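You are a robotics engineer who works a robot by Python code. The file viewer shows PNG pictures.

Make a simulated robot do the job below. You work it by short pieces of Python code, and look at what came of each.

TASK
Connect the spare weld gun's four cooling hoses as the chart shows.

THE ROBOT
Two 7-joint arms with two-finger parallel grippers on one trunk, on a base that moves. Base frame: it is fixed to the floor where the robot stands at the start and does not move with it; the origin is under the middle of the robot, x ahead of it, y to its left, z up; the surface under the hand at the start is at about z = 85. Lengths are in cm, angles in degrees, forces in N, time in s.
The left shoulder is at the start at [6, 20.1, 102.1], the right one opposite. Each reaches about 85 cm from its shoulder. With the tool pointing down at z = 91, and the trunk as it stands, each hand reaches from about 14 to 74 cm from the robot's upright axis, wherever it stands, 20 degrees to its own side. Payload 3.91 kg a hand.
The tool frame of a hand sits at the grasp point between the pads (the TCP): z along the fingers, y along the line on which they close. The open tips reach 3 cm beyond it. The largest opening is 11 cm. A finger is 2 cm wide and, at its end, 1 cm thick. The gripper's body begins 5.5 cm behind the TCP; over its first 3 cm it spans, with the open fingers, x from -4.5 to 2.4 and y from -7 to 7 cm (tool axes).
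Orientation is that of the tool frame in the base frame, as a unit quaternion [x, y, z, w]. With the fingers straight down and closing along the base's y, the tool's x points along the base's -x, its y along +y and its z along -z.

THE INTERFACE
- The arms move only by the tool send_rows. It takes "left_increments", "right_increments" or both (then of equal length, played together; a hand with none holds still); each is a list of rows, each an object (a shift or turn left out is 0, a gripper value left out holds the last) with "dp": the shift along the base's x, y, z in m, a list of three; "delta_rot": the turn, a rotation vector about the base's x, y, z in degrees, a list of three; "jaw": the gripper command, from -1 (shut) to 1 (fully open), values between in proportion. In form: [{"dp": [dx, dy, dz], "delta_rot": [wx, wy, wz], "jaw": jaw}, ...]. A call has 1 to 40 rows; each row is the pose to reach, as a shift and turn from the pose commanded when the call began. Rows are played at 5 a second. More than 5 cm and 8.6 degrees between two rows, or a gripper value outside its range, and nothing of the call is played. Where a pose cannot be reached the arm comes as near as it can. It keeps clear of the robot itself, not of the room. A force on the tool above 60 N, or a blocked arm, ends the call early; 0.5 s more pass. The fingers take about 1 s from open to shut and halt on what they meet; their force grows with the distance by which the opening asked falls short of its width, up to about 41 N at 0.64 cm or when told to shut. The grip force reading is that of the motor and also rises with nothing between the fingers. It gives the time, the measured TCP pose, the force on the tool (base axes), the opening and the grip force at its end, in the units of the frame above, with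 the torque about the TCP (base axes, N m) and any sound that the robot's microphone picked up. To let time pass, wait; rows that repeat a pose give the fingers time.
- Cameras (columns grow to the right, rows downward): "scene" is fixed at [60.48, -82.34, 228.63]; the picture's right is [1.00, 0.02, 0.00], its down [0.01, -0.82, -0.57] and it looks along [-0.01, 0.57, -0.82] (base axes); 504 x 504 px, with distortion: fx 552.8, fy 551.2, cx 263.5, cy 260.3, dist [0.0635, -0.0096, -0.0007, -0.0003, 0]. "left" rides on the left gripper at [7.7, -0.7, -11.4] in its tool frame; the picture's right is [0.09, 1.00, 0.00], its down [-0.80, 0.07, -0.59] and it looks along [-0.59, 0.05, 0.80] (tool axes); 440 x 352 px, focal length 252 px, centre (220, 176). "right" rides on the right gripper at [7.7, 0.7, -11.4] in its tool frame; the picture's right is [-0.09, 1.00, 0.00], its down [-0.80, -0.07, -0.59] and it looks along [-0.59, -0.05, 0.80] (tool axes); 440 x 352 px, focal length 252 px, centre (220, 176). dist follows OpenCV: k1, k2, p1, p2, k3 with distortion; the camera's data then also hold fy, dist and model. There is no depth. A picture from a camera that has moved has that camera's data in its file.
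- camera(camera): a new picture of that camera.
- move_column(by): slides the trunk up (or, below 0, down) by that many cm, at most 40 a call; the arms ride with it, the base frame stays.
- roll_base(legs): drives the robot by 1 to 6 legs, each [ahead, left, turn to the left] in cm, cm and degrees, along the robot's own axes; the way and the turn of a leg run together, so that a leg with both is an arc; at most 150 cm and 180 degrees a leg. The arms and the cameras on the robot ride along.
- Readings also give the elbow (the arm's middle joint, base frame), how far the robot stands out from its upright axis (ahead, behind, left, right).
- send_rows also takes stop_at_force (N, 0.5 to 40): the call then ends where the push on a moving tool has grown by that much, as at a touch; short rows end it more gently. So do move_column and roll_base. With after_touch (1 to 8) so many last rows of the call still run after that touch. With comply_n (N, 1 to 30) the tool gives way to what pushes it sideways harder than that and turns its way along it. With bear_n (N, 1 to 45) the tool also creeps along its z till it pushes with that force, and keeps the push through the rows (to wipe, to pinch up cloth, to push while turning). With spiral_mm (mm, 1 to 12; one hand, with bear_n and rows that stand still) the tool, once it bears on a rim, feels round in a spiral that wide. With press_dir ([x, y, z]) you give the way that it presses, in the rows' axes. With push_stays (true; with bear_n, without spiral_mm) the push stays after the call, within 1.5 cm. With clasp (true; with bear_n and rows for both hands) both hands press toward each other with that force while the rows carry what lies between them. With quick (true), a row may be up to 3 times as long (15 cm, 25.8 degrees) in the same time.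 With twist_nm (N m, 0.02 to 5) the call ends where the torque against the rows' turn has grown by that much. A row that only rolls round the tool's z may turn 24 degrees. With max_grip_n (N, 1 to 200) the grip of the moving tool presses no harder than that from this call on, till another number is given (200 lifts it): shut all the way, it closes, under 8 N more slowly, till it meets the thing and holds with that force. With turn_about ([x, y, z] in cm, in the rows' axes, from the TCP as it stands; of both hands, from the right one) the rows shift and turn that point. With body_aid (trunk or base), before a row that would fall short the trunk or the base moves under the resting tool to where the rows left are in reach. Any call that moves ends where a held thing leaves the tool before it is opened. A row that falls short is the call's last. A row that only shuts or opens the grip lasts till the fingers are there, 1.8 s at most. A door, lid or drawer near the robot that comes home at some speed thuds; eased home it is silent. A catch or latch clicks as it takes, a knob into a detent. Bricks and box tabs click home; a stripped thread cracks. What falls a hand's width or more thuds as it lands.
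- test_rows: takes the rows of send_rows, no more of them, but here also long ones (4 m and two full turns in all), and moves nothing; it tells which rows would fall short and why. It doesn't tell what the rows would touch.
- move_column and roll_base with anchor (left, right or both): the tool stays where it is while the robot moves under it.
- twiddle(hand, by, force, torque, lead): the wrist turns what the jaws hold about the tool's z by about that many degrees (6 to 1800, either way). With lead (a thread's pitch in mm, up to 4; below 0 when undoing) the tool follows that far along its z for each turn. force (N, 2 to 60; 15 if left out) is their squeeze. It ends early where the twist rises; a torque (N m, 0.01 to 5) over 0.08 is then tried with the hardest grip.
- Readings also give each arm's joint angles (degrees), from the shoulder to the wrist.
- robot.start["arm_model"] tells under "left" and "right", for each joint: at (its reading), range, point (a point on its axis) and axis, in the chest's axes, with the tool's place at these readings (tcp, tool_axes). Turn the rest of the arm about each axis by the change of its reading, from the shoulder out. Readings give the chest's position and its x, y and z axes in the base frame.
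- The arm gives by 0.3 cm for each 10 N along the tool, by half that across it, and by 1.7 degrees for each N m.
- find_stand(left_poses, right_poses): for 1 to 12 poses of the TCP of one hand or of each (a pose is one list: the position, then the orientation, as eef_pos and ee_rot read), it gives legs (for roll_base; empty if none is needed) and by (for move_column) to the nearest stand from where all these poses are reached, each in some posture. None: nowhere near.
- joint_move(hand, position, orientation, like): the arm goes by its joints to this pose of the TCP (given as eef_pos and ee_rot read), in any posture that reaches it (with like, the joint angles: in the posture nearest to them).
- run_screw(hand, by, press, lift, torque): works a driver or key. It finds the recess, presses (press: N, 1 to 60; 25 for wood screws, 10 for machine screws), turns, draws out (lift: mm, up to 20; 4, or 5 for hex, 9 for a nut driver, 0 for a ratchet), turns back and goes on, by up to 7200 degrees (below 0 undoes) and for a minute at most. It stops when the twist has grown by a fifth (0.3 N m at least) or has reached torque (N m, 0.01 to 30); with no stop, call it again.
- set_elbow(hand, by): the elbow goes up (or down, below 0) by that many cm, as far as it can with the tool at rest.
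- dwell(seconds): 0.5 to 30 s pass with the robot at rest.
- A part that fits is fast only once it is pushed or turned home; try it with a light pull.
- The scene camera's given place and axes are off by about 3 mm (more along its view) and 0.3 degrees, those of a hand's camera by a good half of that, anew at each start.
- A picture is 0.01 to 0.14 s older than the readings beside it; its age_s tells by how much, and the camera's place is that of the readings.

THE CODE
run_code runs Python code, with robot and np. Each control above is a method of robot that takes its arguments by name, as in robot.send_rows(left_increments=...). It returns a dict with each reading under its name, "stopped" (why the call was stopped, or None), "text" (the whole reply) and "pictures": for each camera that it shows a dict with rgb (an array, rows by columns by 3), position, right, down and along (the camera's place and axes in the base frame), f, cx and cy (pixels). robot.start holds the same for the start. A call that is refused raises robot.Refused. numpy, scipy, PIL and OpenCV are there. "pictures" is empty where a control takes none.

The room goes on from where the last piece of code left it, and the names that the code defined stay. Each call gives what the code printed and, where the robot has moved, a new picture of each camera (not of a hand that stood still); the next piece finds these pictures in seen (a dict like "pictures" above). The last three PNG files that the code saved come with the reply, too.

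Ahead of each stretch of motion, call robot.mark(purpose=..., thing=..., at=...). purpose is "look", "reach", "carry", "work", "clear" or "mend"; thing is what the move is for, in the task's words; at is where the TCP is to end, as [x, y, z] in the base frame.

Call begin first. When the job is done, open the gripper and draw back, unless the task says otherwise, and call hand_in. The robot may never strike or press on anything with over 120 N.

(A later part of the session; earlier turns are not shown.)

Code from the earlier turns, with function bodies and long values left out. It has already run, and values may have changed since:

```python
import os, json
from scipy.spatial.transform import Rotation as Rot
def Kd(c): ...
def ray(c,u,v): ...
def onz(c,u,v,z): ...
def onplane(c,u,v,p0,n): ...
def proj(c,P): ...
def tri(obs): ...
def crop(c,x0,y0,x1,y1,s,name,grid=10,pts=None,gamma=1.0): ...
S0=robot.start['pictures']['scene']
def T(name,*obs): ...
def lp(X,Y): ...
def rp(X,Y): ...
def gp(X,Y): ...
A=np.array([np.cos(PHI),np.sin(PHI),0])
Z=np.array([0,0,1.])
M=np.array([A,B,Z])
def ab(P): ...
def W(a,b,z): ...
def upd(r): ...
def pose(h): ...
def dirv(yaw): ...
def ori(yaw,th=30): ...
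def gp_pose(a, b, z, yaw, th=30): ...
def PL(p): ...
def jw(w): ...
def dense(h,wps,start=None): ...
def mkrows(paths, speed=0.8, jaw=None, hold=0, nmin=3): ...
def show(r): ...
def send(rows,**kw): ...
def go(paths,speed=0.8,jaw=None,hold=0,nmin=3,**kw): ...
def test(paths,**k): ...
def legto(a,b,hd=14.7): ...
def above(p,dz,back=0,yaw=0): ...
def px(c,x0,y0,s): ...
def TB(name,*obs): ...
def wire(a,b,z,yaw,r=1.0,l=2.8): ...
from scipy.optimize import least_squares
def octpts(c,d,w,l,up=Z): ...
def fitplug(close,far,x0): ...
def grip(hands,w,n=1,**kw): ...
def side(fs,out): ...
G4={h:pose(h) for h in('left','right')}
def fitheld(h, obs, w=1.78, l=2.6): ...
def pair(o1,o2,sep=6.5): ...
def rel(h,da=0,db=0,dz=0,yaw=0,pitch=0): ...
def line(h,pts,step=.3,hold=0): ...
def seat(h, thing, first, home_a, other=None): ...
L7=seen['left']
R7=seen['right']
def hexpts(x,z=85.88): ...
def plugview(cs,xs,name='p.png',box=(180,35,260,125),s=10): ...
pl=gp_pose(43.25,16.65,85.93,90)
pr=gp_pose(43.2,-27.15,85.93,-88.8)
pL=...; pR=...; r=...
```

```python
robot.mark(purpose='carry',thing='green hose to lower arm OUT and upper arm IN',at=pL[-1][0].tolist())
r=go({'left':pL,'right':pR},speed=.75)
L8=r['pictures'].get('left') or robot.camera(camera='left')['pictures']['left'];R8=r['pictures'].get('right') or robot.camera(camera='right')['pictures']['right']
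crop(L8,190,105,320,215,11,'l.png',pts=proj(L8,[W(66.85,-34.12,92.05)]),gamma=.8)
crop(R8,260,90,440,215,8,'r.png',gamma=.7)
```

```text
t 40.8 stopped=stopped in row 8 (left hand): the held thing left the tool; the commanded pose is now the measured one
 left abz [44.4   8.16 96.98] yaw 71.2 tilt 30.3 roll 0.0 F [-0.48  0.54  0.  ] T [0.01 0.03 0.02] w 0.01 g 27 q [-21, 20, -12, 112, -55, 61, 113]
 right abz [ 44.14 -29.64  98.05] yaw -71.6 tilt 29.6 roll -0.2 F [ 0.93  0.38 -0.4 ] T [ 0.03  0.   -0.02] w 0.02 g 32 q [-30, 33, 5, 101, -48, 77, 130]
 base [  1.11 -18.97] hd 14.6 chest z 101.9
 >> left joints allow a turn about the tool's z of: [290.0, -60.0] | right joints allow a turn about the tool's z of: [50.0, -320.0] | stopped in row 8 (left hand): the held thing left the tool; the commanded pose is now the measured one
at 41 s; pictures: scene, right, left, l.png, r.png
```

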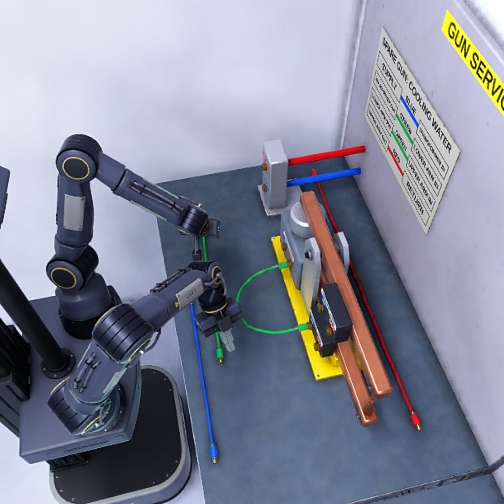

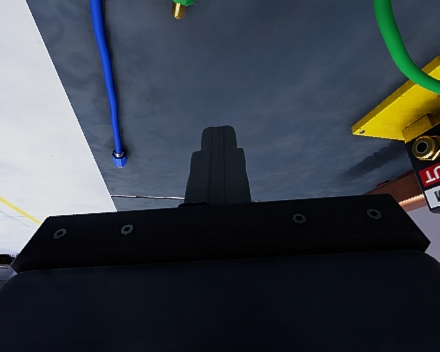

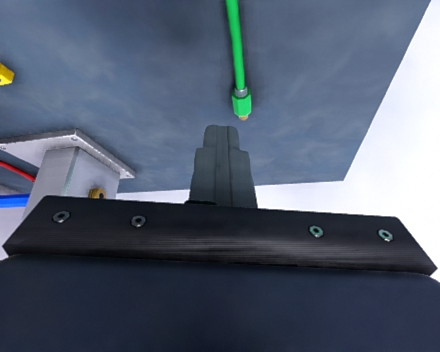

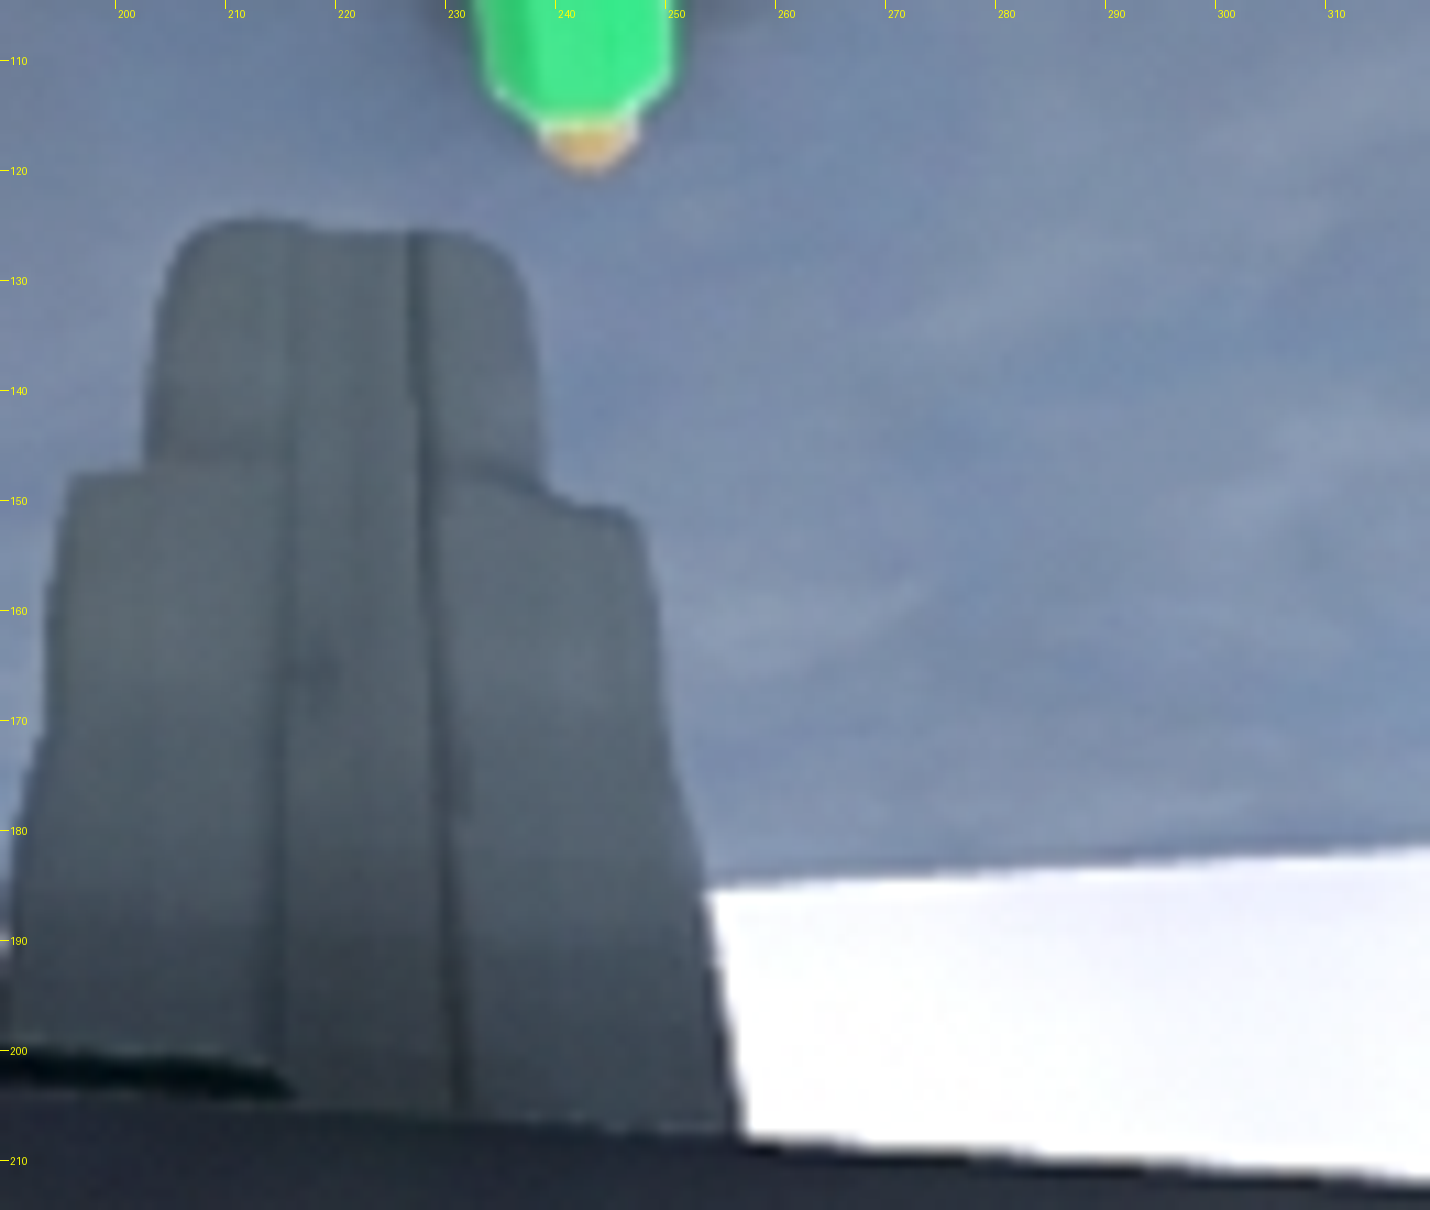

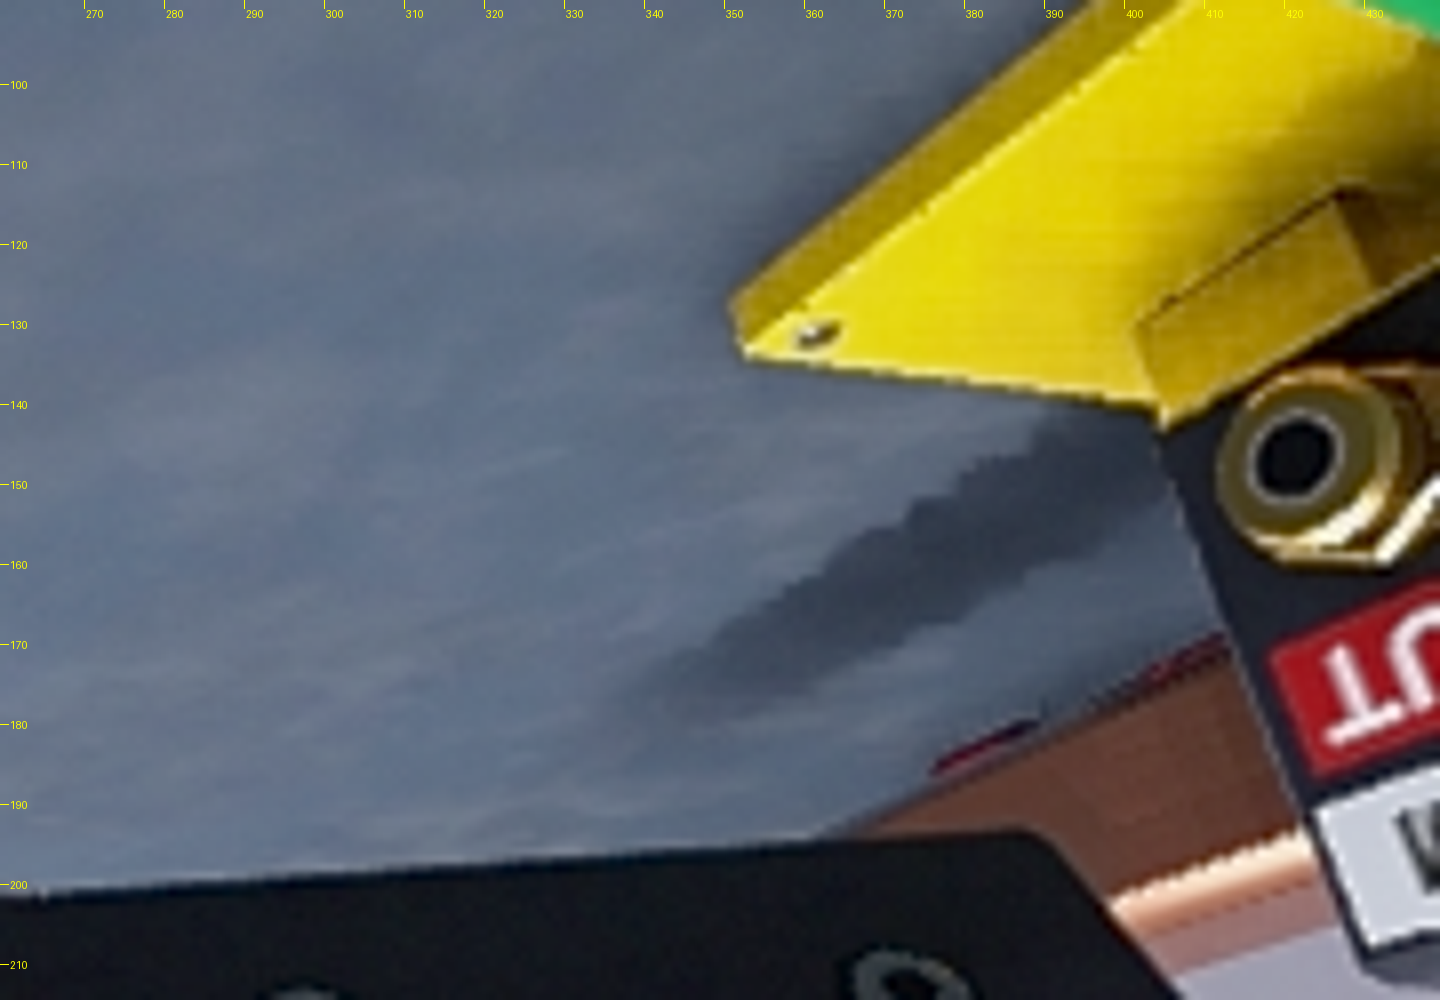

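```python
def audit(pL,pR,sl,sr,speed,n=14):
    global pose
    keep=pose
    pose=lambda h:{'left':sl,'right':sr}[h]
    rows=mkrows({'left':pL,'right':pR},speed);pose=keep
    off=ori(0,30).inv().apply(-.8*A-2.3*Z)
    for i in range(min(n,len(rows['left_increments']))):
        o=[]
        for k,s in(('left',sl),('right',sr)):
            q=rows[k+'_increments'][i];R=Rot.from_rotvec(q['delta_rot'],degrees=True)*s[1];y=M@R.apply([0,1,0])
            o.append((ab(s[0]+100*np.array(q['dp'])+R.apply(off)),np.degrees(np.arctan2(-y[0],y[1]))))
        print(i+1,o[0][0],'%.1f'%o[0][1],o[1][0],'%.1f'%o[1][1],'dist %.2f'%np.linalg.norm(o[0][0]-o[1][0]))
audit([gp_pose(53.6,9.4,89,80),gp_pose(57.5,2.5,93.5,45),gp_pose(61,-6.1,92.3,0)],[gp_pose(48.6,-33.2,89,-93),gp_pose(55.5,-31.5,93.5,-50),gp_pose(61,-27.6,92.3,0)],G4['left'],G4['right'],.7,10)
audit(pL,pR,(W(43.3,15.47,88.29),ori(89.6)),(W(43.11,-25.86,88.23),ori(-88.9)),.75,10)
crop(L8,200,40,290,130,10,'l.png');crop(R8,140,0,230,60,10,'r.png');crop(seen['scene'],185,310,255,380,12,'a.png')
print(r['text'])
```

```text
1 [53.09  7.94 86.64] 83.1 [ 48.35 -31.41  86.51] -96.9 dist 39.64
2 [53.18  7.63 88.35] 81.2 [ 48.56 -31.28  88.33] -94.5 dist 39.19
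3 [53.38  7.08 89.57] 77.7 [ 48.96 -31.09  89.58] -90.2 dist 38.43
4 [53.63  6.45 90.46] 73.8 [ 49.48 -30.92  90.47] -85.4 dist 37.59
5 [53.92  5.76 91.23] 69.9 [ 50.08 -30.78  91.25] -80.6 dist 36.74
6 [54.25  5.05 91.89] 66.0 [ 50.73 -30.65  91.91] -75.8 dist 35.87
7 [54.6   4.31 92.44] 62.1 [ 51.42 -30.54  92.45] -71.0 dist 35.00
8 [54.95  3.56 92.87] 58.1 [ 52.12 -30.43  92.88] -66.1 dist 34.11
9 [55.31  2.81 93.19] 54.2 [ 52.8  -30.31  93.2 ] -61.3 dist 33.22
10 [55.66  2.06 93.4 ] 50.3 [ 53.44 -30.18  93.4 ] -56.5 dist 32.32
1 [43.28 14.6  86.64] 89.2 [ 43.09 -25.06  86.57] -88.5 dist 39.66
2 [43.25 14.28 88.63] 88.0 [ 43.09 -25.1   88.48] -87.1 dist 39.38
3 [43.26 13.51 90.99] 86.0 [ 43.13 -25.21  90.99] -85.0 dist 38.72
4 [43.33 12.16 92.44] 81.0 [ 43.21 -25.79  92.86] -80.5 dist 37.96
5 [43.59 10.09 93.76] 75.9 [ 43.42 -27.16  94.51] -75.9 dist 37.25
6 [44.01  7.46 94.95] 70.8 [ 43.74 -29.1   95.96] -71.3 dist 36.58
7 [44.57  4.45 95.97] 65.8 [ 44.16 -31.41  97.26] -66.7 dist 35.89
8 [45.23  1.22 96.8 ] 60.7 [ 44.68 -33.89  98.47] -62.2 dist 35.15
9 [45.96 -2.07 97.44] 55.6 [ 45.26 -36.35  99.61] -57.6 dist 34.35
10 [46.73 -5.25 97.84] 50.6 [ 45.9  -38.57 100.73] -53.0 dist 33.46
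t: 40.8
left_eef_pos: [40.88, 19.16, 96.98]
left_ee_rot: [-0.658, 0.707, 0.178, 0.191]
left_contact_force: [-0.6, 0.4, 0.0]
left_wrist_torque: [0.0, 0.03, 0.02]
left_gripper_width: 0.01
left_grasp_force: 27.1
left_joint angles: [-21.1, 19.5, -11.9, 112.1, -54.9, 61.2, 113.0]
left_elbow: [15.13, 12.33, 133.38]
right_eef_pos: [50.22, -17.47, 98.05]
right_ee_rot: [0.46, 0.85, -0.123, 0.224]
right_contact_force: [0.8, 0.6, -0.4]
right_wrist_torque: [0.03, 0.01, -0.02]
right_gripper_width: 0.02
right_grasp_force: 32.2
right_joint angles: [-30.3, 33.1, 5.1, 101.1, -48.2, 76.9, 129.7]
right_elbow: [32.51, -33.49, 131.7]
left joints allow a turn about the tool's z of: [290.0, -60.0]
right joints allow a turn about the tool's z of: [50.0, -320.0]
trunk travel left (down, up): [-46.4, 12.6]
robot x, y, heading: [5.89, -18.07, 14.6]
stands out: [48.5, 28.7, 33.8, 29.5]
chest position: [6.02, -18.09, 101.88]
chest axes: [[0.9683, 0.2498, -0.0023], [-0.2498, 0.9683, -0.0015], [0.0018, 0.0021, 1.0]]
stopped in row 8 (left hand): the held thing left the tool; the commanded pose is now the measured one
at 41 s; pictures: l.png, r.png, a.png
```

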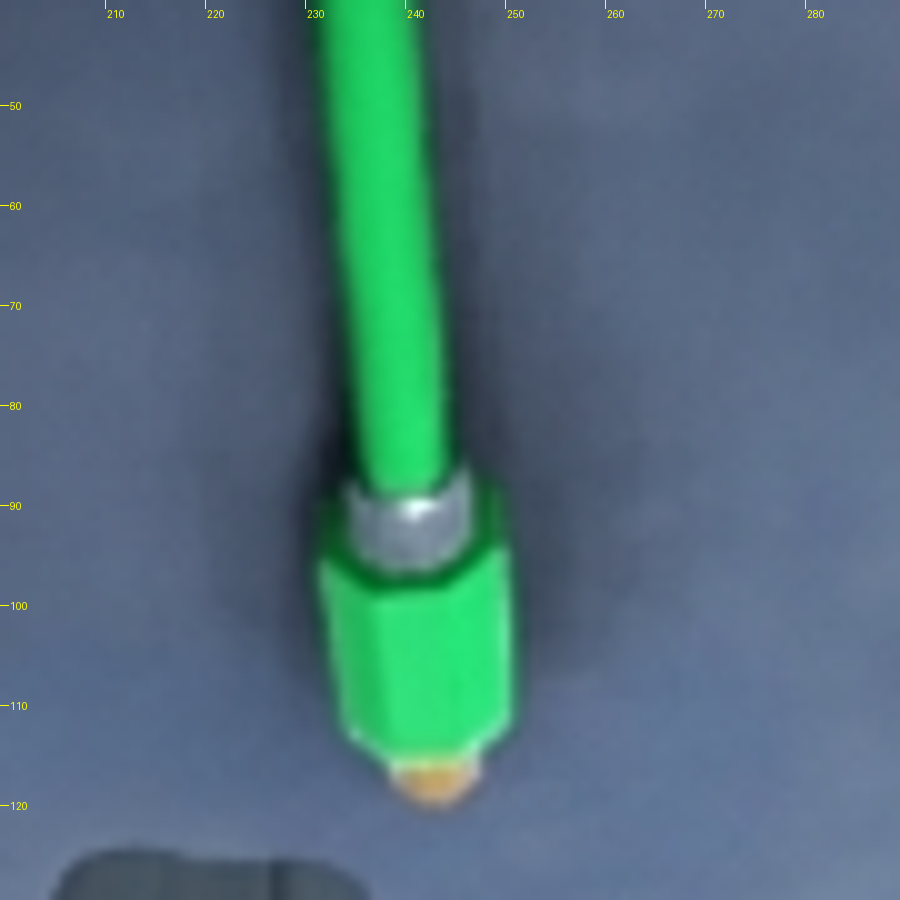

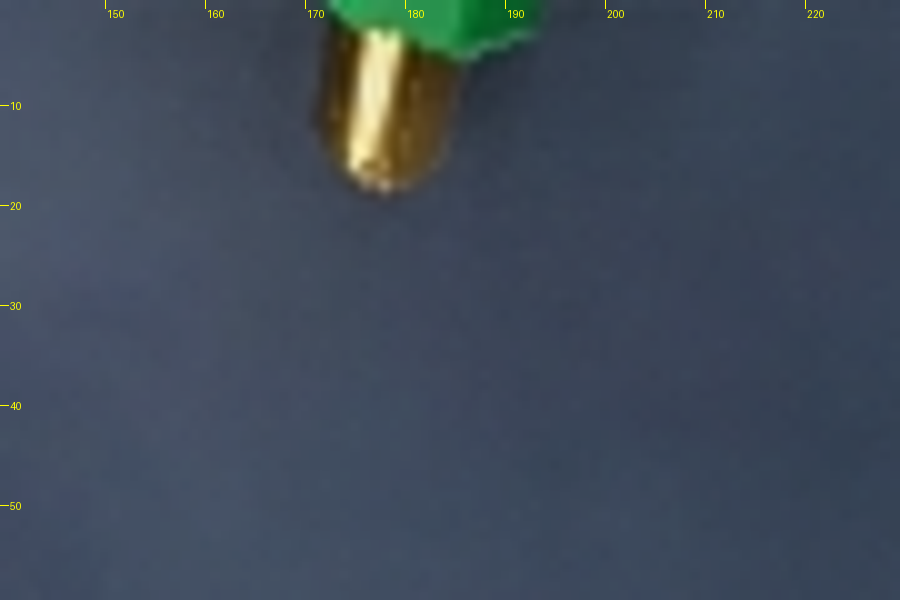

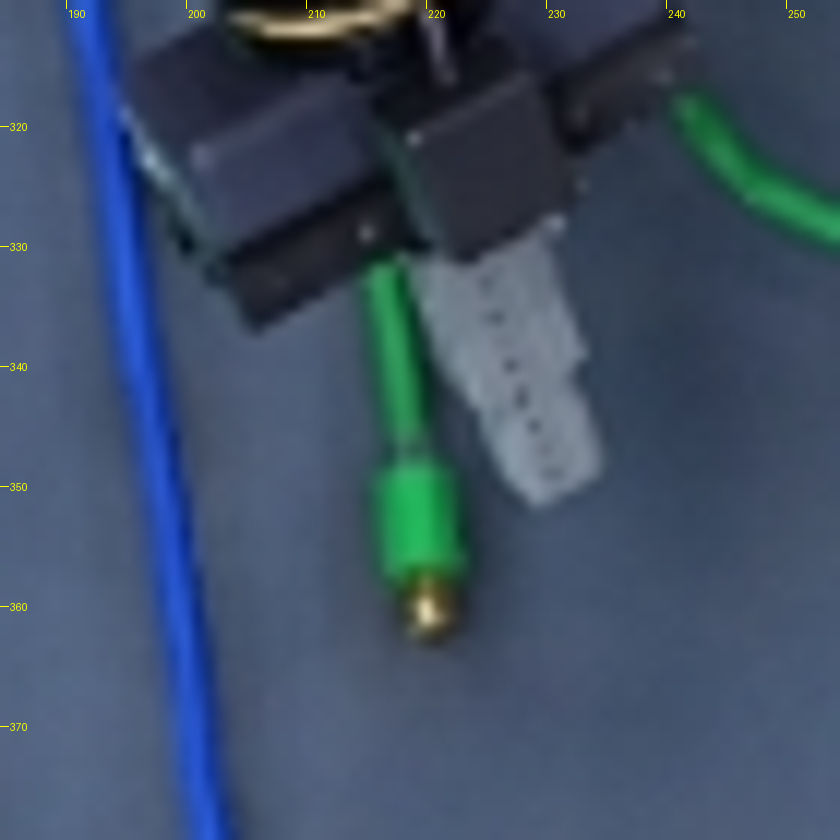

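```python
def fitflat(close,x0,z=85.88,extra=()):
    def f(x):
        P=hexpts(x,z);res=[]
        for p,o in zip(P,close):
            if o: res+=list(proj(o[0],p)[0]-o[1:])
        return res
    s=least_squares(f,x0);print(s.x,'rms %.2f'%np.sqrt(np.mean(s.fun**2)));return s.x
l8=px(L8,200,40,10);r8=px(R8,140,0,10);s8=px(seen['scene'],185,310,12)
xl=fitflat([l8(320,560),l8(376,596),l8(448,588),l8(506,542),l8(343,728),l8(390,765),l8(465,758),l8(512,715)],[47,15,80])
print('right tip',ab(onz(*r8(378,150),85.9)),'nose root',ab(onz(*r8(405,-30),85.9)))
print('scene R',ab(onz(*s8(420,520),85.9)),'before',ab(onz(S0,224.4,351.3,85.9)),ab(onz(*s8(430,630),85.9)),ab(onz(*s8(410,450),85.9)))
print(sorted(os.listdir('pics'))[-30:])
```

```text
[44.72 16.33 83.75] rms 0.21
right tip [ 41.47 -30.11  85.9 ] nose root [ 41.54 -28.82  85.9 ]
scene R [ 41.54 -26.66  85.9 ] before [ 42.96 -26.53  85.9 ] [ 41.23 -29.45  85.9 ] [ 41.65 -24.84  85.9 ]
['032_scene.json', '032_scene.png', '036_left.json', '036_left.png', '036_right.json', '036_right.png', '036_scene.json', '036_scene.png', '040_left.json', '040_left.png', '040_right.json', '040_right.png', '040_scene.json', '040_scene.png', '044_left.json', '044_left.png', '044_right.json', '044_right.png', '044_scene.json', '044_scene.png', '046_left.json', '046_left.png', '047_right.json', '047_right.png', '048_left.json', '048_left.png', '048_right.json', '048_right.png', '048_scene.json', '048_scene.png']
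at 41 s; pictures: none, as the robot has not moved
```

```python
OFF={30:(1.2,-2.3),22:(0.95,-2.25),26:(1.08,-2.25)}
def gp_pose(a,b,z,yaw,th=22):
    R=ori(yaw,th); d,dz=OFF[th]
    return W(a,b,z)-d*dirv(yaw)-dz*Z,R
pl=gp_pose(44.75,16.33,85.83,84);pr=gp_pose(41.62,-27.45,85.83,-92.5)
robot.mark(purpose='mend',thing='second green hose plugs, which slipped out',at=pr[0].tolist())
r=go({'left':[above(pl,4)],'right':[above(pr,4)]},jaw={'left':(4.3,0,.3),'right':(4.3,0,.3)},speed=.5,nmin=7)
L9=r['pictures'].get('left') or robot.camera(camera='left')['pictures']['left'];R9=r['pictures'].get('right') or robot.camera(camera='right')['pictures']['right']
plugview([L9,R9],[(44.75,16.33,84),(41.62,-27.45,-92.5)],box=(180,45,260,135))
```

```text
t 42.8 stopped=None
 left abz [44.52 15.52 92.2 ] yaw 83.9 tilt 22.0 roll -0.1 F [-0.43  0.32 -0.2 ] T [-0.01 -0.04  0.  ] w 4.28 g 0 q [-8, 23, -16, 108, -47, 52, 107]
 right abz [ 41.43 -26.66  91.95] yaw -92.3 tilt 21.6 roll 0.4 F [ 0.7  -0.49  0.  ] T [-0.   -0.04  0.01] w 4.35 g 0 q [-30, 40, 3, 102, -38, 70, 149]
 base [  1.11 -18.99] hd 14.6 chest z 102.0
 >> left joints allow a turn about the tool's z of: [290.0, -140.0] | right joints allow a turn about the tool's z of: [90.0, -340.0]
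at 43 s; pictures: scene, right, left, p.png
```

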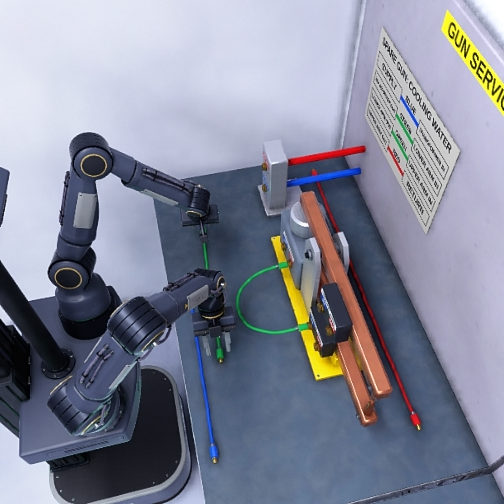

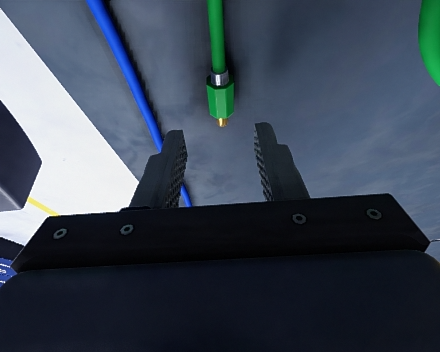

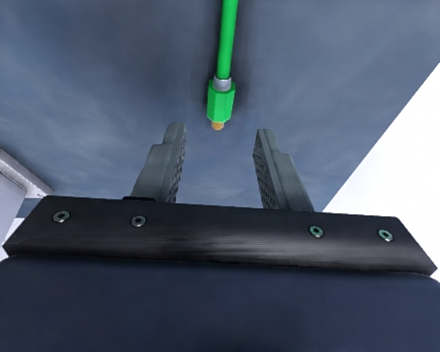

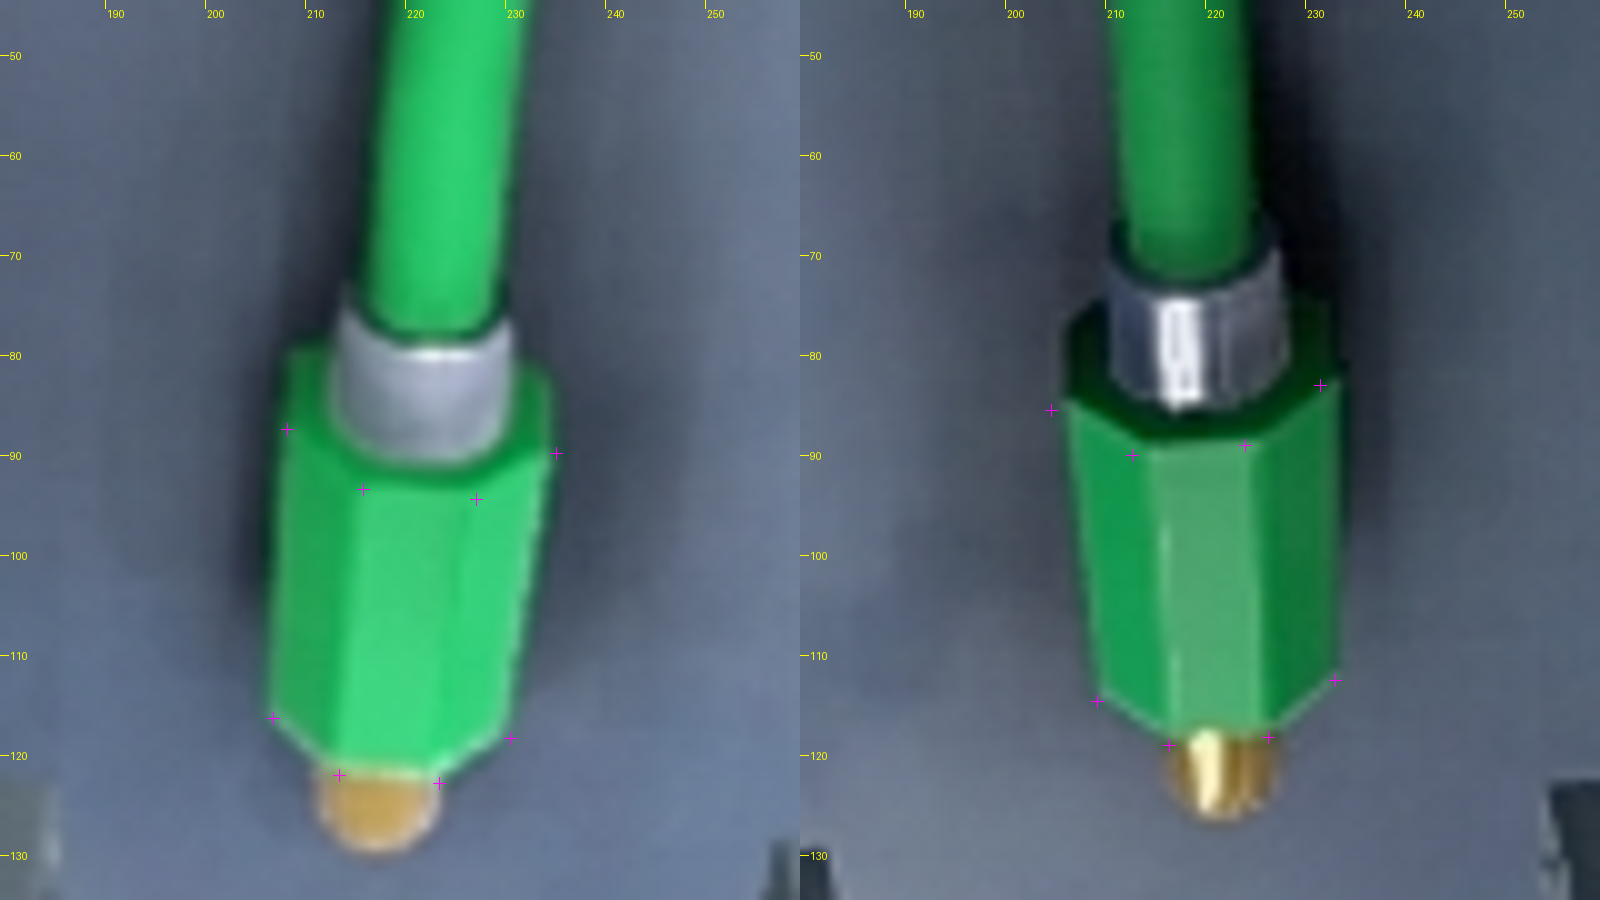

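```python
pl=gp_pose(44.77,16.3,85.78,84);pr=gp_pose(41.69,-27.4,85.78,-94)
r=go({'left':[pl],'right':[pr]},speed=.25,stop_at_force=4)
r=grip(['left','right'],0)
```

```text
t 45.5 stopped=stopped in row 6 (left hand): the force on the tool changed by as much as was asked; the commanded pose now lies on the row's line, as far along as the tool got
 left abz [44.68 15.36 88.09] yaw 84.5 tilt 22.1 roll -0.1 F [-0.46  0.22  0.2 ] T [ 0.03 -0.01  0.01] w 4.28 g 0 q [-7, 28, -18, 109, -49, 46, 112]
 right abz [ 41.83 -26.54  88.24] yaw -94.0 tilt 22.1 roll -0.1 F [1.22 0.3  0.  ] T [ 0.01 -0.02 -0.01] w 4.35 g 0 q [-30, 45, 2, 102, -39, 66, 152]
 base [  1.11 -18.99] hd 14.6 chest z 102.0
 >> left joints allow a turn about the tool's z of: [290.0, -140.0] | right joints allow a turn about the tool's z of: [90.0, -350.0] | stopped in row 6 (left hand): the force on the tool changed by as much as was asked; the commanded pose now lies on the row's line, as far along as the tool got
t 46.9 stopped=None
 left abz [44.71 15.32 88.11] yaw 84.4 tilt 22.5 roll -0.1 F [ 0.05 -0.22 -0.9 ] T [-0.01 -0.01  0.01] w 1.61 g 41 q [-7, 28, -18, 109, -49, 46, 112]
 right abz [ 41.84 -26.48  88.28] yaw -93.8 tilt 22.0 roll -0.2 F [ 0.82 -0.42  2.1 ] T [ 0.03 -0.01 -0.01] w 1.63 g 41 q [-30, 45, 2, 101, -39, 66, 152]
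 base [  1.11 -18.99] hd 14.6 chest z 102.0
 >> left joints allow a turn about the tool's z of: [290.0, -140.0] | right joints allow a turn about the tool's z of: [90.0, -350.0]
at 47 s; pictures: scene, right, left
```

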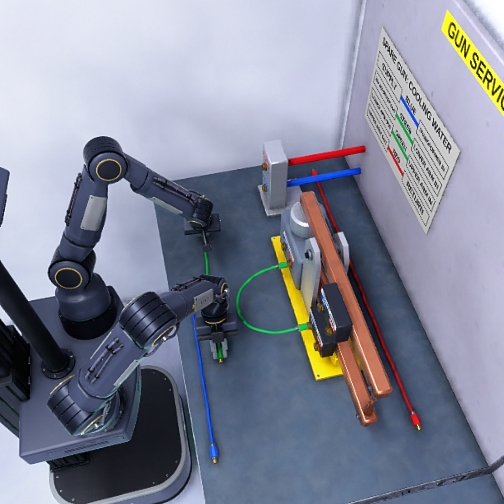

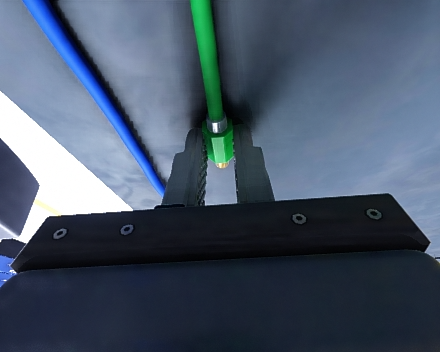

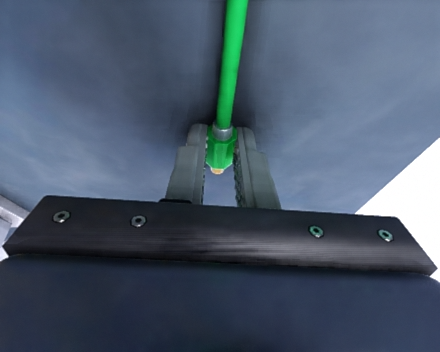

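```python
def held(h,th=22):
    p,R=pose(h);y=M@R.apply([0,1,0]);yaw=np.degrees(np.arctan2(-y[0],y[1]))
    d,dz=OFF[th];return ab(p+d*dirv(yaw)+dz*Z),yaw
def bow(psi=22,dz=3.5,L=43.5,n=8,th=22):
    rows={}
    for h,sg in(('left',1),('right',-1)):
        p,R=pose(h);c,yaw=held(h,th);c=W(*c);out=[]
        for i in range(1,n+1):
            t=i/n;s=t*t*(3-2*t);a=np.radians(psi*s)
            short=L*(1-np.sin(a)/a)+.5*s
            Q=Rot.from_rotvec(-sg*a*Z)
            pn=c+dz*s*Z-short/2*dirv(yaw)+Q.apply(p-c)
            out.append({'dp':((pn-p)/100).tolist(),'delta_rot':Q.as_rotvec(degrees=True).tolist()})
        rows[h+'_increments']=out
    return rows
robot.mark(purpose='carry',thing='green hose to lower arm OUT and upper arm IN',at=gp_pose(61.2,-34.15,92.3,0)[0].tolist())
r=send(bow(),stop_at_force=8)
```

```text
t 49.2 stopped=None
 left abz [44.31 14.53 91.66] yaw 62.3 tilt 22.0 roll 0.0 F [ 0.57 -0.98 -0.4 ] T [ 0.04 -0.    0.  ] w 1.61 g 41 q [-6, 19, -14, 114, -52, 43, 92]
 right abz [ 41.49 -25.75  91.79] yaw -71.8 tilt 22.2 roll -0.1 F [ 0.34  0.12 -0.6 ] T [-0.03  0.02  0.02] w 1.63 g 41 q [-32, 39, 5, 105, -45, 66, 136]
 base [  1.11 -18.99] hd 14.6 chest z 102.0
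 >> left joints allow a turn about the tool's z of: [270.0, -170.0] | right joints allow a turn about the tool's z of: [110.0, -330.0]
at 49 s; pictures: scene, right, left
```

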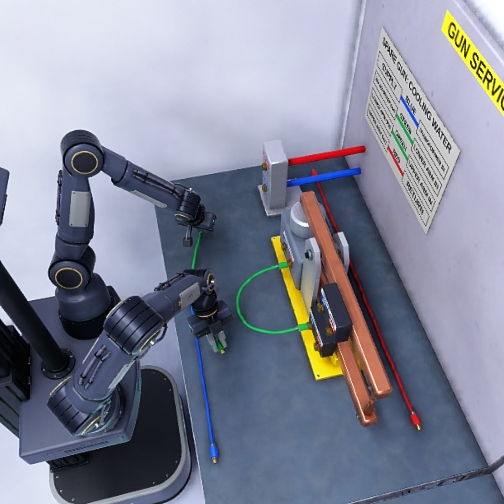

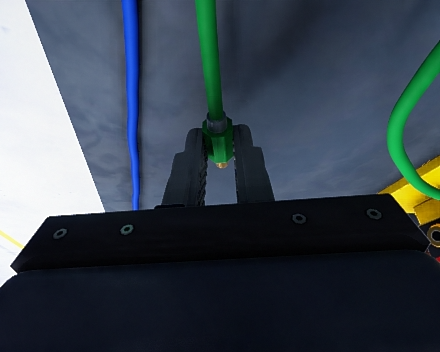

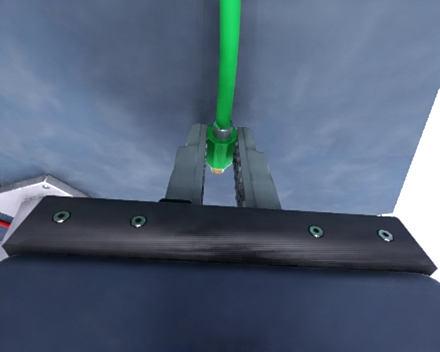

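```python
pL=[gp_pose(47,6,96,50),gp_pose(53,-16,98,25),gp_pose(59.5,-32,96,4),gp_pose(61.2,-34.15,92.3,0)]
pR=[gp_pose(45,-33,97,-58),gp_pose(51,-47,105,-33),gp_pose(57,-51.5,111,-13),gp_pose(58,-52,112.5,-10)]
test({'left':pL,'right':pR},speed=.6)
r=go({'left':pL,'right':pR},speed=.6)
def pics(r,*hs): return [r['pictures'].get(h) or robot.camera(camera=h)['pictures'][h] for h in hs]
L8,R8=pics(r,'left','right')
crop(L8,190,105,320,215,11,'l.png',pts=proj(L8,[W(66.85,-34.12,92.05)]),gamma=.8)
```

```text
every row is in reach
t 55.8 stopped=None
 left abz [ 60.17 -34.03  94.44] yaw 0.2 tilt 22.3 roll -0.0 F [ 0.42  0.41 -0.3 ] T [-0.02  0.01 -0.02] w 1.61 g 41 q [-34, 66, 12, 53, -46, 63, 57]
 right abz [ 57.01 -52.   114.75] yaw -10.1 tilt 21.8 roll 0.2 F [ 0.61 -0.06 -1.  ] T [-0.04 -0.05 -0.06] w 1.63 g 41 q [4, 20, 8, 67, -27, 73, 12]
 base [  1.11 -18.99] hd 14.6 chest z 102.0
 >> left joints allow a turn about the tool's z of: [230.0, -140.0] | right joints allow a turn about the tool's z of: [170.0, -190.0]
at 56 s; pictures: scene, right, left, l.png
```

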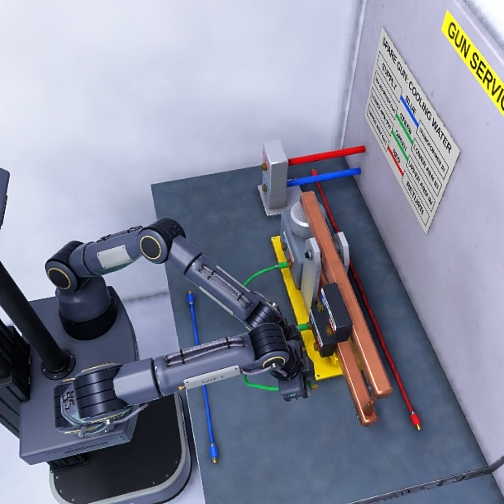

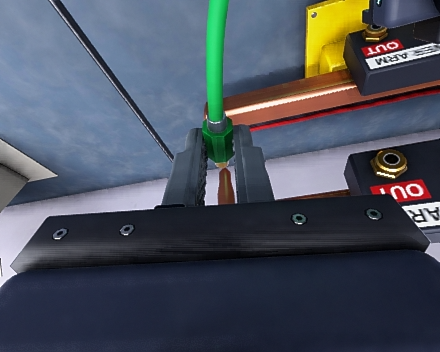

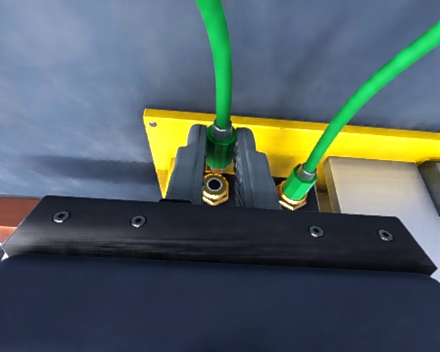

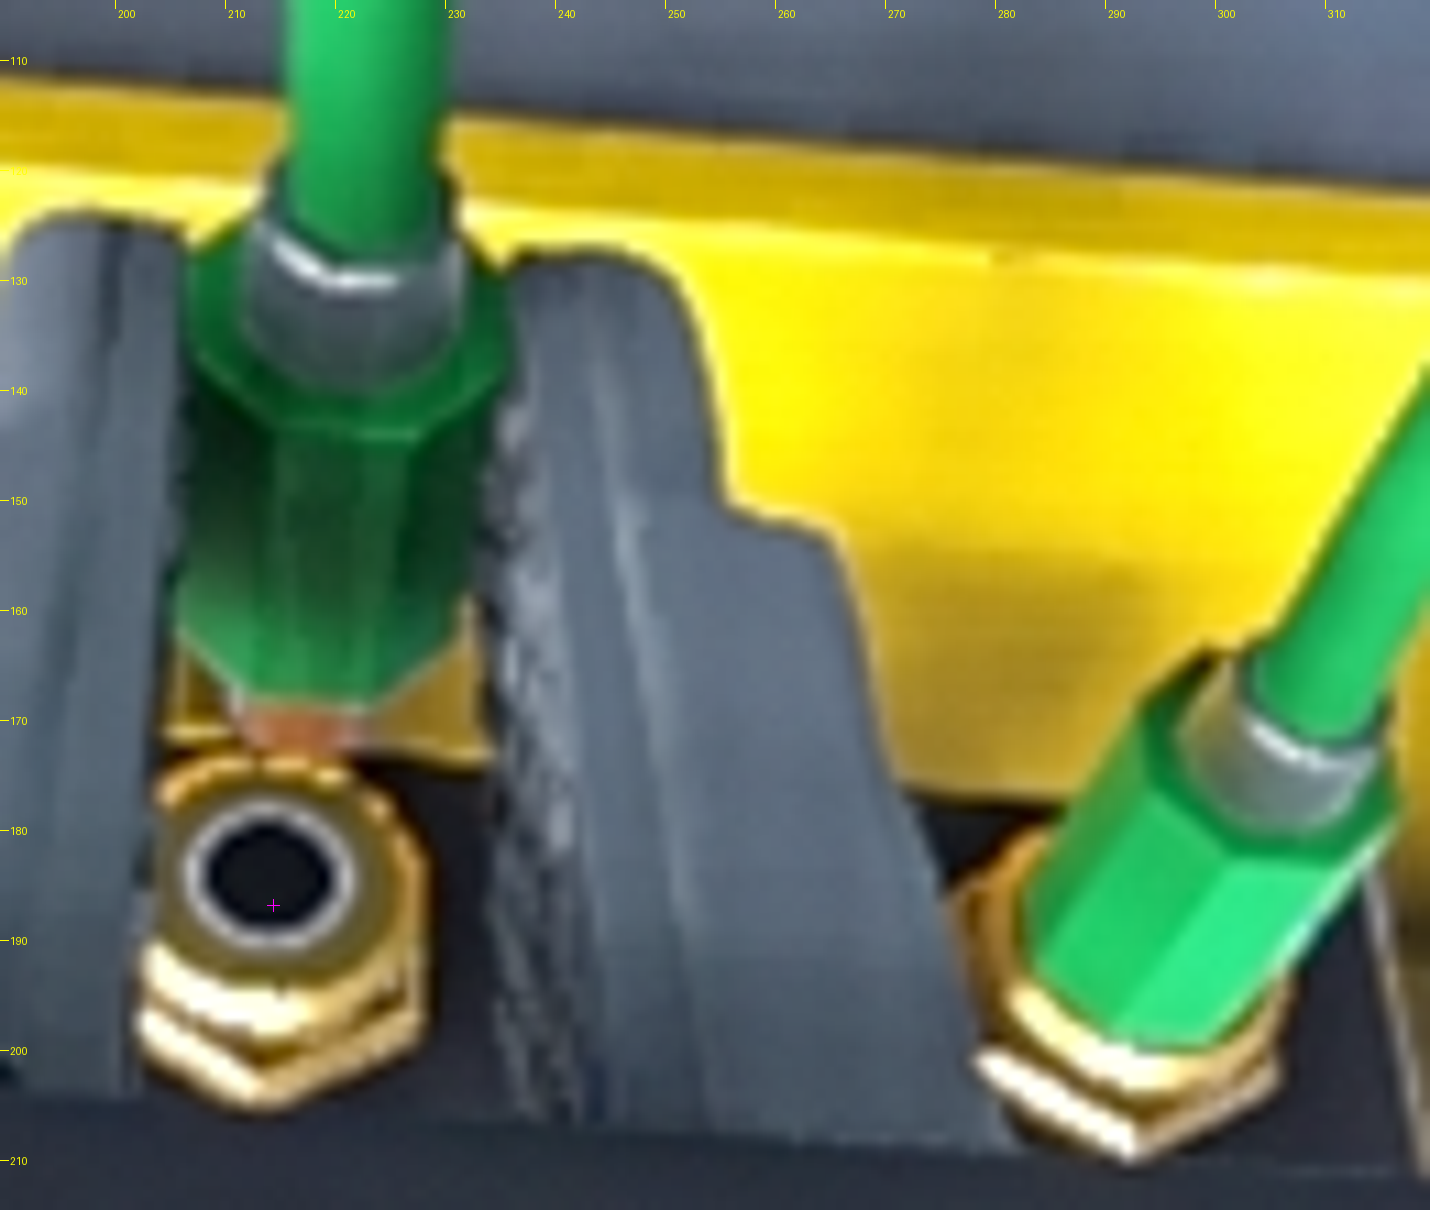

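```python
def fitheld(h,obs,th=22,w=1.735,l=2.535):
    p,R=pose(h);y=R.apply([0,1,0])
    def mk(x):
        c=p+R.apply(x[:3]);t=np.radians(x[3]);d=R.apply([-np.cos(t),np.radians(x[4]),np.sin(t)]);d/=np.linalg.norm(d)
        return c,d,np.cross(d,y)
    def f(x):
        c,d,u=mk(x);P=octpts(c,d,w,l,u);res=[]
        for q,o in zip(P,obs):
            if o: res+=list(proj(o[0],q)[0]-o[1:])
        return res+[x[4]/1.0,(x[3]-th)/2]
    s=least_squares(f,[0,0,2.6,th,0]);c,d,u=mk(s.x)
    print(h,'held',s.x,'rms %.2f'%np.sqrt(np.mean(s.fun**2)),'centre',ab(c),'off',ab(c-p),'dir',np.round(ab(d),3),'tip',ab(c+2.6*d))
    return ab(c),ab(d)
l8=px(L8,190,105,11)
c,d=fitheld('left',[l8(186,350),l8(276,426),l8(420,438),l8(516,376),l8(174,625),l8(250,697),l8(368,707),l8(462,648)])
for a in(66.5,66.65,66.8): print(ab(onplane(*l8(270,874),W(a,0,0),A)))
crop(R8,330,0,440,215,6,'r.png',gamma=.7)
```

```text
left held [-0.19 -0.1   2.56 21.77 -0.  ] rms 0.24 centre [ 61.32 -34.13  92.14] off [ 1.14 -0.09 -2.3 ] dir [1.   0.   0.01] tip [ 63.92 -34.12  92.17]
[ 66.5  -34.17  91.98]
[ 66.65 -34.17  91.9 ]
[ 66.8  -34.16  91.81]
at 56 s; pictures: r.png
```

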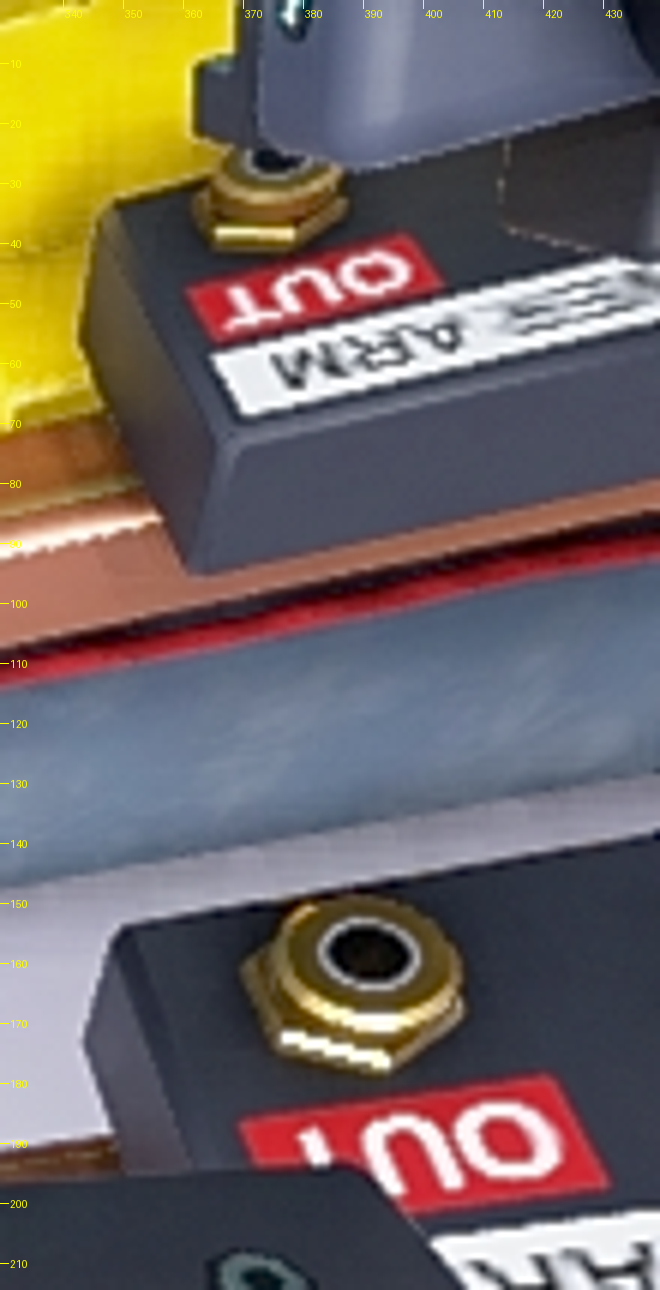

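```python
r8=px(R8,330,0,6)
for a in(66.6,66.8,67.5): print('UOUT',ab(onplane(*r8(368,955),W(a,0,0),A)))
TB('UOUT',r8(368,955),gp(412,1030))
ok=seat('left','green hose plug into lower arm OUT',(2,-.04,-.22),64.2);print(ok)
```

```text
UOUT [ 66.6  -39.17 110.66]
UOUT [ 66.8  -39.07 110.54]
UOUT [ 67.5  -38.73 110.14]
UOUT [ 66.89 -38.92 110.52] [0.11 0.11]
t 59.2 stopped=stopped in row 14 (left hand): the force on the tool changed by as much as was asked; the commanded pose now lies on the row's line, as far along as the tool got
 left abz [ 63.66 -34.15  94.3 ] yaw 0.3 tilt 21.9 roll 0.0 F [-1.52  0.5   0.4 ] T [-0.03  0.09  0.02] w 1.61 g 41 q [-33, 72, 12, 40, -44, 67, 50]
 right abz [ 57.09 -51.87 114.78] yaw -10.1 tilt 21.8 roll 0.2 F [ 0.14 -0.24 -0.7 ] T [ 0.04 -0.1  -0.03] w 1.63 g 41 q [4, 20, 8, 67, -27, 73, 12]
 base [  1.12 -19.  ] hd 14.6 chest z 102.0
 >> left joints allow a turn about the tool's z of: [220.0, -130.0] | stopped in row 14 (left hand): the force on the tool changed by as much as was asked; the commanded pose now lies on the row's line, as far along as the tool got
t 61.3 stopped=None
 left abz [ 64.26 -34.03  94.32] yaw 0.1 tilt 21.3 roll 0.2 F [-20.04   3.6    1.2 ] T [0.07 0.3  0.09] w 1.61 g 41 q [-33, 74, 12, 36, -44, 69, 48]
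 right abz [ 57.06 -51.89 114.74] yaw -10.1 tilt 21.8 roll 0.2 F [-0.32 -0.43  0.1 ] T [-0.07 -0.03 -0.04] w 1.63 g 40 q [4, 20, 8, 67, -27, 73, 12]
 base [  1.1  -18.99] hd 14.6 chest z 101.9
 >> left joints allow a turn about the tool's z of: [220.0, -130.0] | heard: snap
t 62.6 stopped=None
 left abz [ 64.15 -34.06  94.29] yaw -0.2 tilt 22.6 roll -0.3 F [ 8.46 -2.84 -1.  ] T [-0.08 -0.1  -0.05] w 1.61 g 41 q [-33, 72, 12, 41, -44, 66, 50]
 right abz [ 57.23 -51.86 114.67] yaw -10.1 tilt 21.8 roll 0.2 F [ 0.26 -0.17  0.2 ] T [-0.08 -0.06 -0.01] w 1.63 g 41 q [4, 20, 8, 67, -27, 73, 12]
 base [  1.14 -19.  ] hd 14.6 chest z 101.9
 >> left joints allow a turn about the tool's z of: [220.0, -130.0]
True
at 63 s; pictures: scene, left
```

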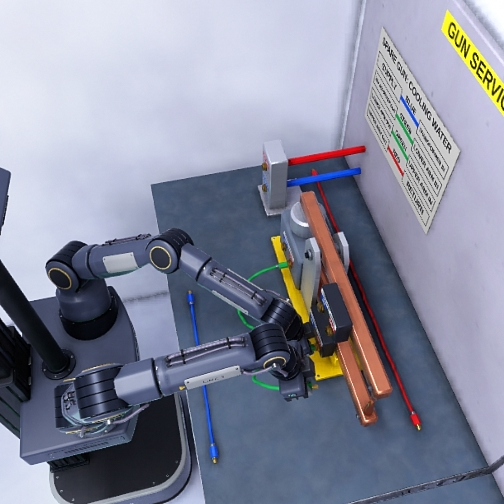

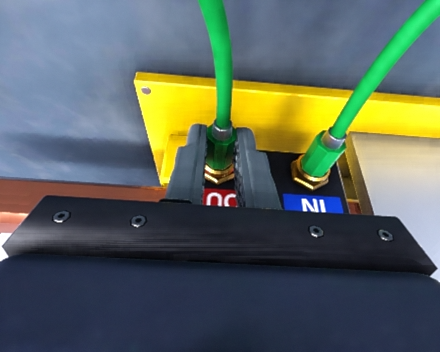

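```python
def release(h,w=4.3,da=.3):
    return send({h+'_increments':[{'dp':(W(da,0,0)/100).tolist(),'jaw':jw(w)}]*3})
robot.mark(purpose='clear',thing='plug in lower arm OUT',at=rel('left',-2.5,0,4.5)[0].tolist())
r=release('left')
pbl=gp_pose(36.65,-7.45,85.83,88)
pL=[rel('left',-2.5,0,4.5),gp_pose(50,-18,99,42),above(pbl,5)]
pR=[pose('right'),gp_pose(59,-46,112,-7),gp_pose(61.2,-32.6,110.9,0)]
test({'left':pL,'right':pR},speed=.7)
robot.mark(purpose='carry',thing='green hose plug to upper arm IN',at=pR[-1][0].tolist())
if r['left_gripper_width']>3.5: r=go({'left':pL,'right':pR},speed=.7)
L10,R10=pics(r,'left','right')
crop(R10,125,105,255,215,11,'r.png',gamma=.7)
```

```text
t 63.4 stopped=None
 left abz [ 64.09 -34.11  94.24] yaw 0.2 tilt 22.2 roll -0.1 F [0.22 0.05 0.2 ] T [ 0.   -0.03 -0.01] w 4.33 g 0 q [-33, 73, 12, 39, -44, 67, 49]
 right abz [ 57.09 -51.9  114.67] yaw -10.1 tilt 21.8 roll 0.2 F [ 0.63  0.04 -0.8 ] T [-0.04 -0.06 -0.08] w 1.63 g 41 q [4, 20, 8, 67, -27, 73, 12]
 base [  1.09 -18.99] hd 14.6 chest z 102.1
 >> left joints allow a turn about the tool's z of: [220.0, -130.0]
every row is in reach
t 68.9 stopped=None
 left abz [36.66 -8.28 93.02] yaw 87.6 tilt 22.3 roll 0.0 F [ 0.31 -0.39  0.4 ] T [ 0.   -0.02 -0.03] w 4.33 g 0 q [-42, 30, -10, 115, -34, 64, 143]
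 right abz [ 60.27 -32.72 113.13] yaw 0.1 tilt 22.0 roll -0.2 F [-0.25 -0.55 -0.4 ] T [-0.03 -0.02 -0.01] w 1.63 g 41 q [-14, 32, 10, 64, -33, 73, 25]
 base [  1.11 -18.99] hd 14.6 chest z 102.0
 >> left joints allow a turn about the tool's z of: [340.0, -100.0] | right joints allow a turn about the tool's z of: [160.0, -210.0]
at 69 s; pictures: scene, right, left, r.png
```

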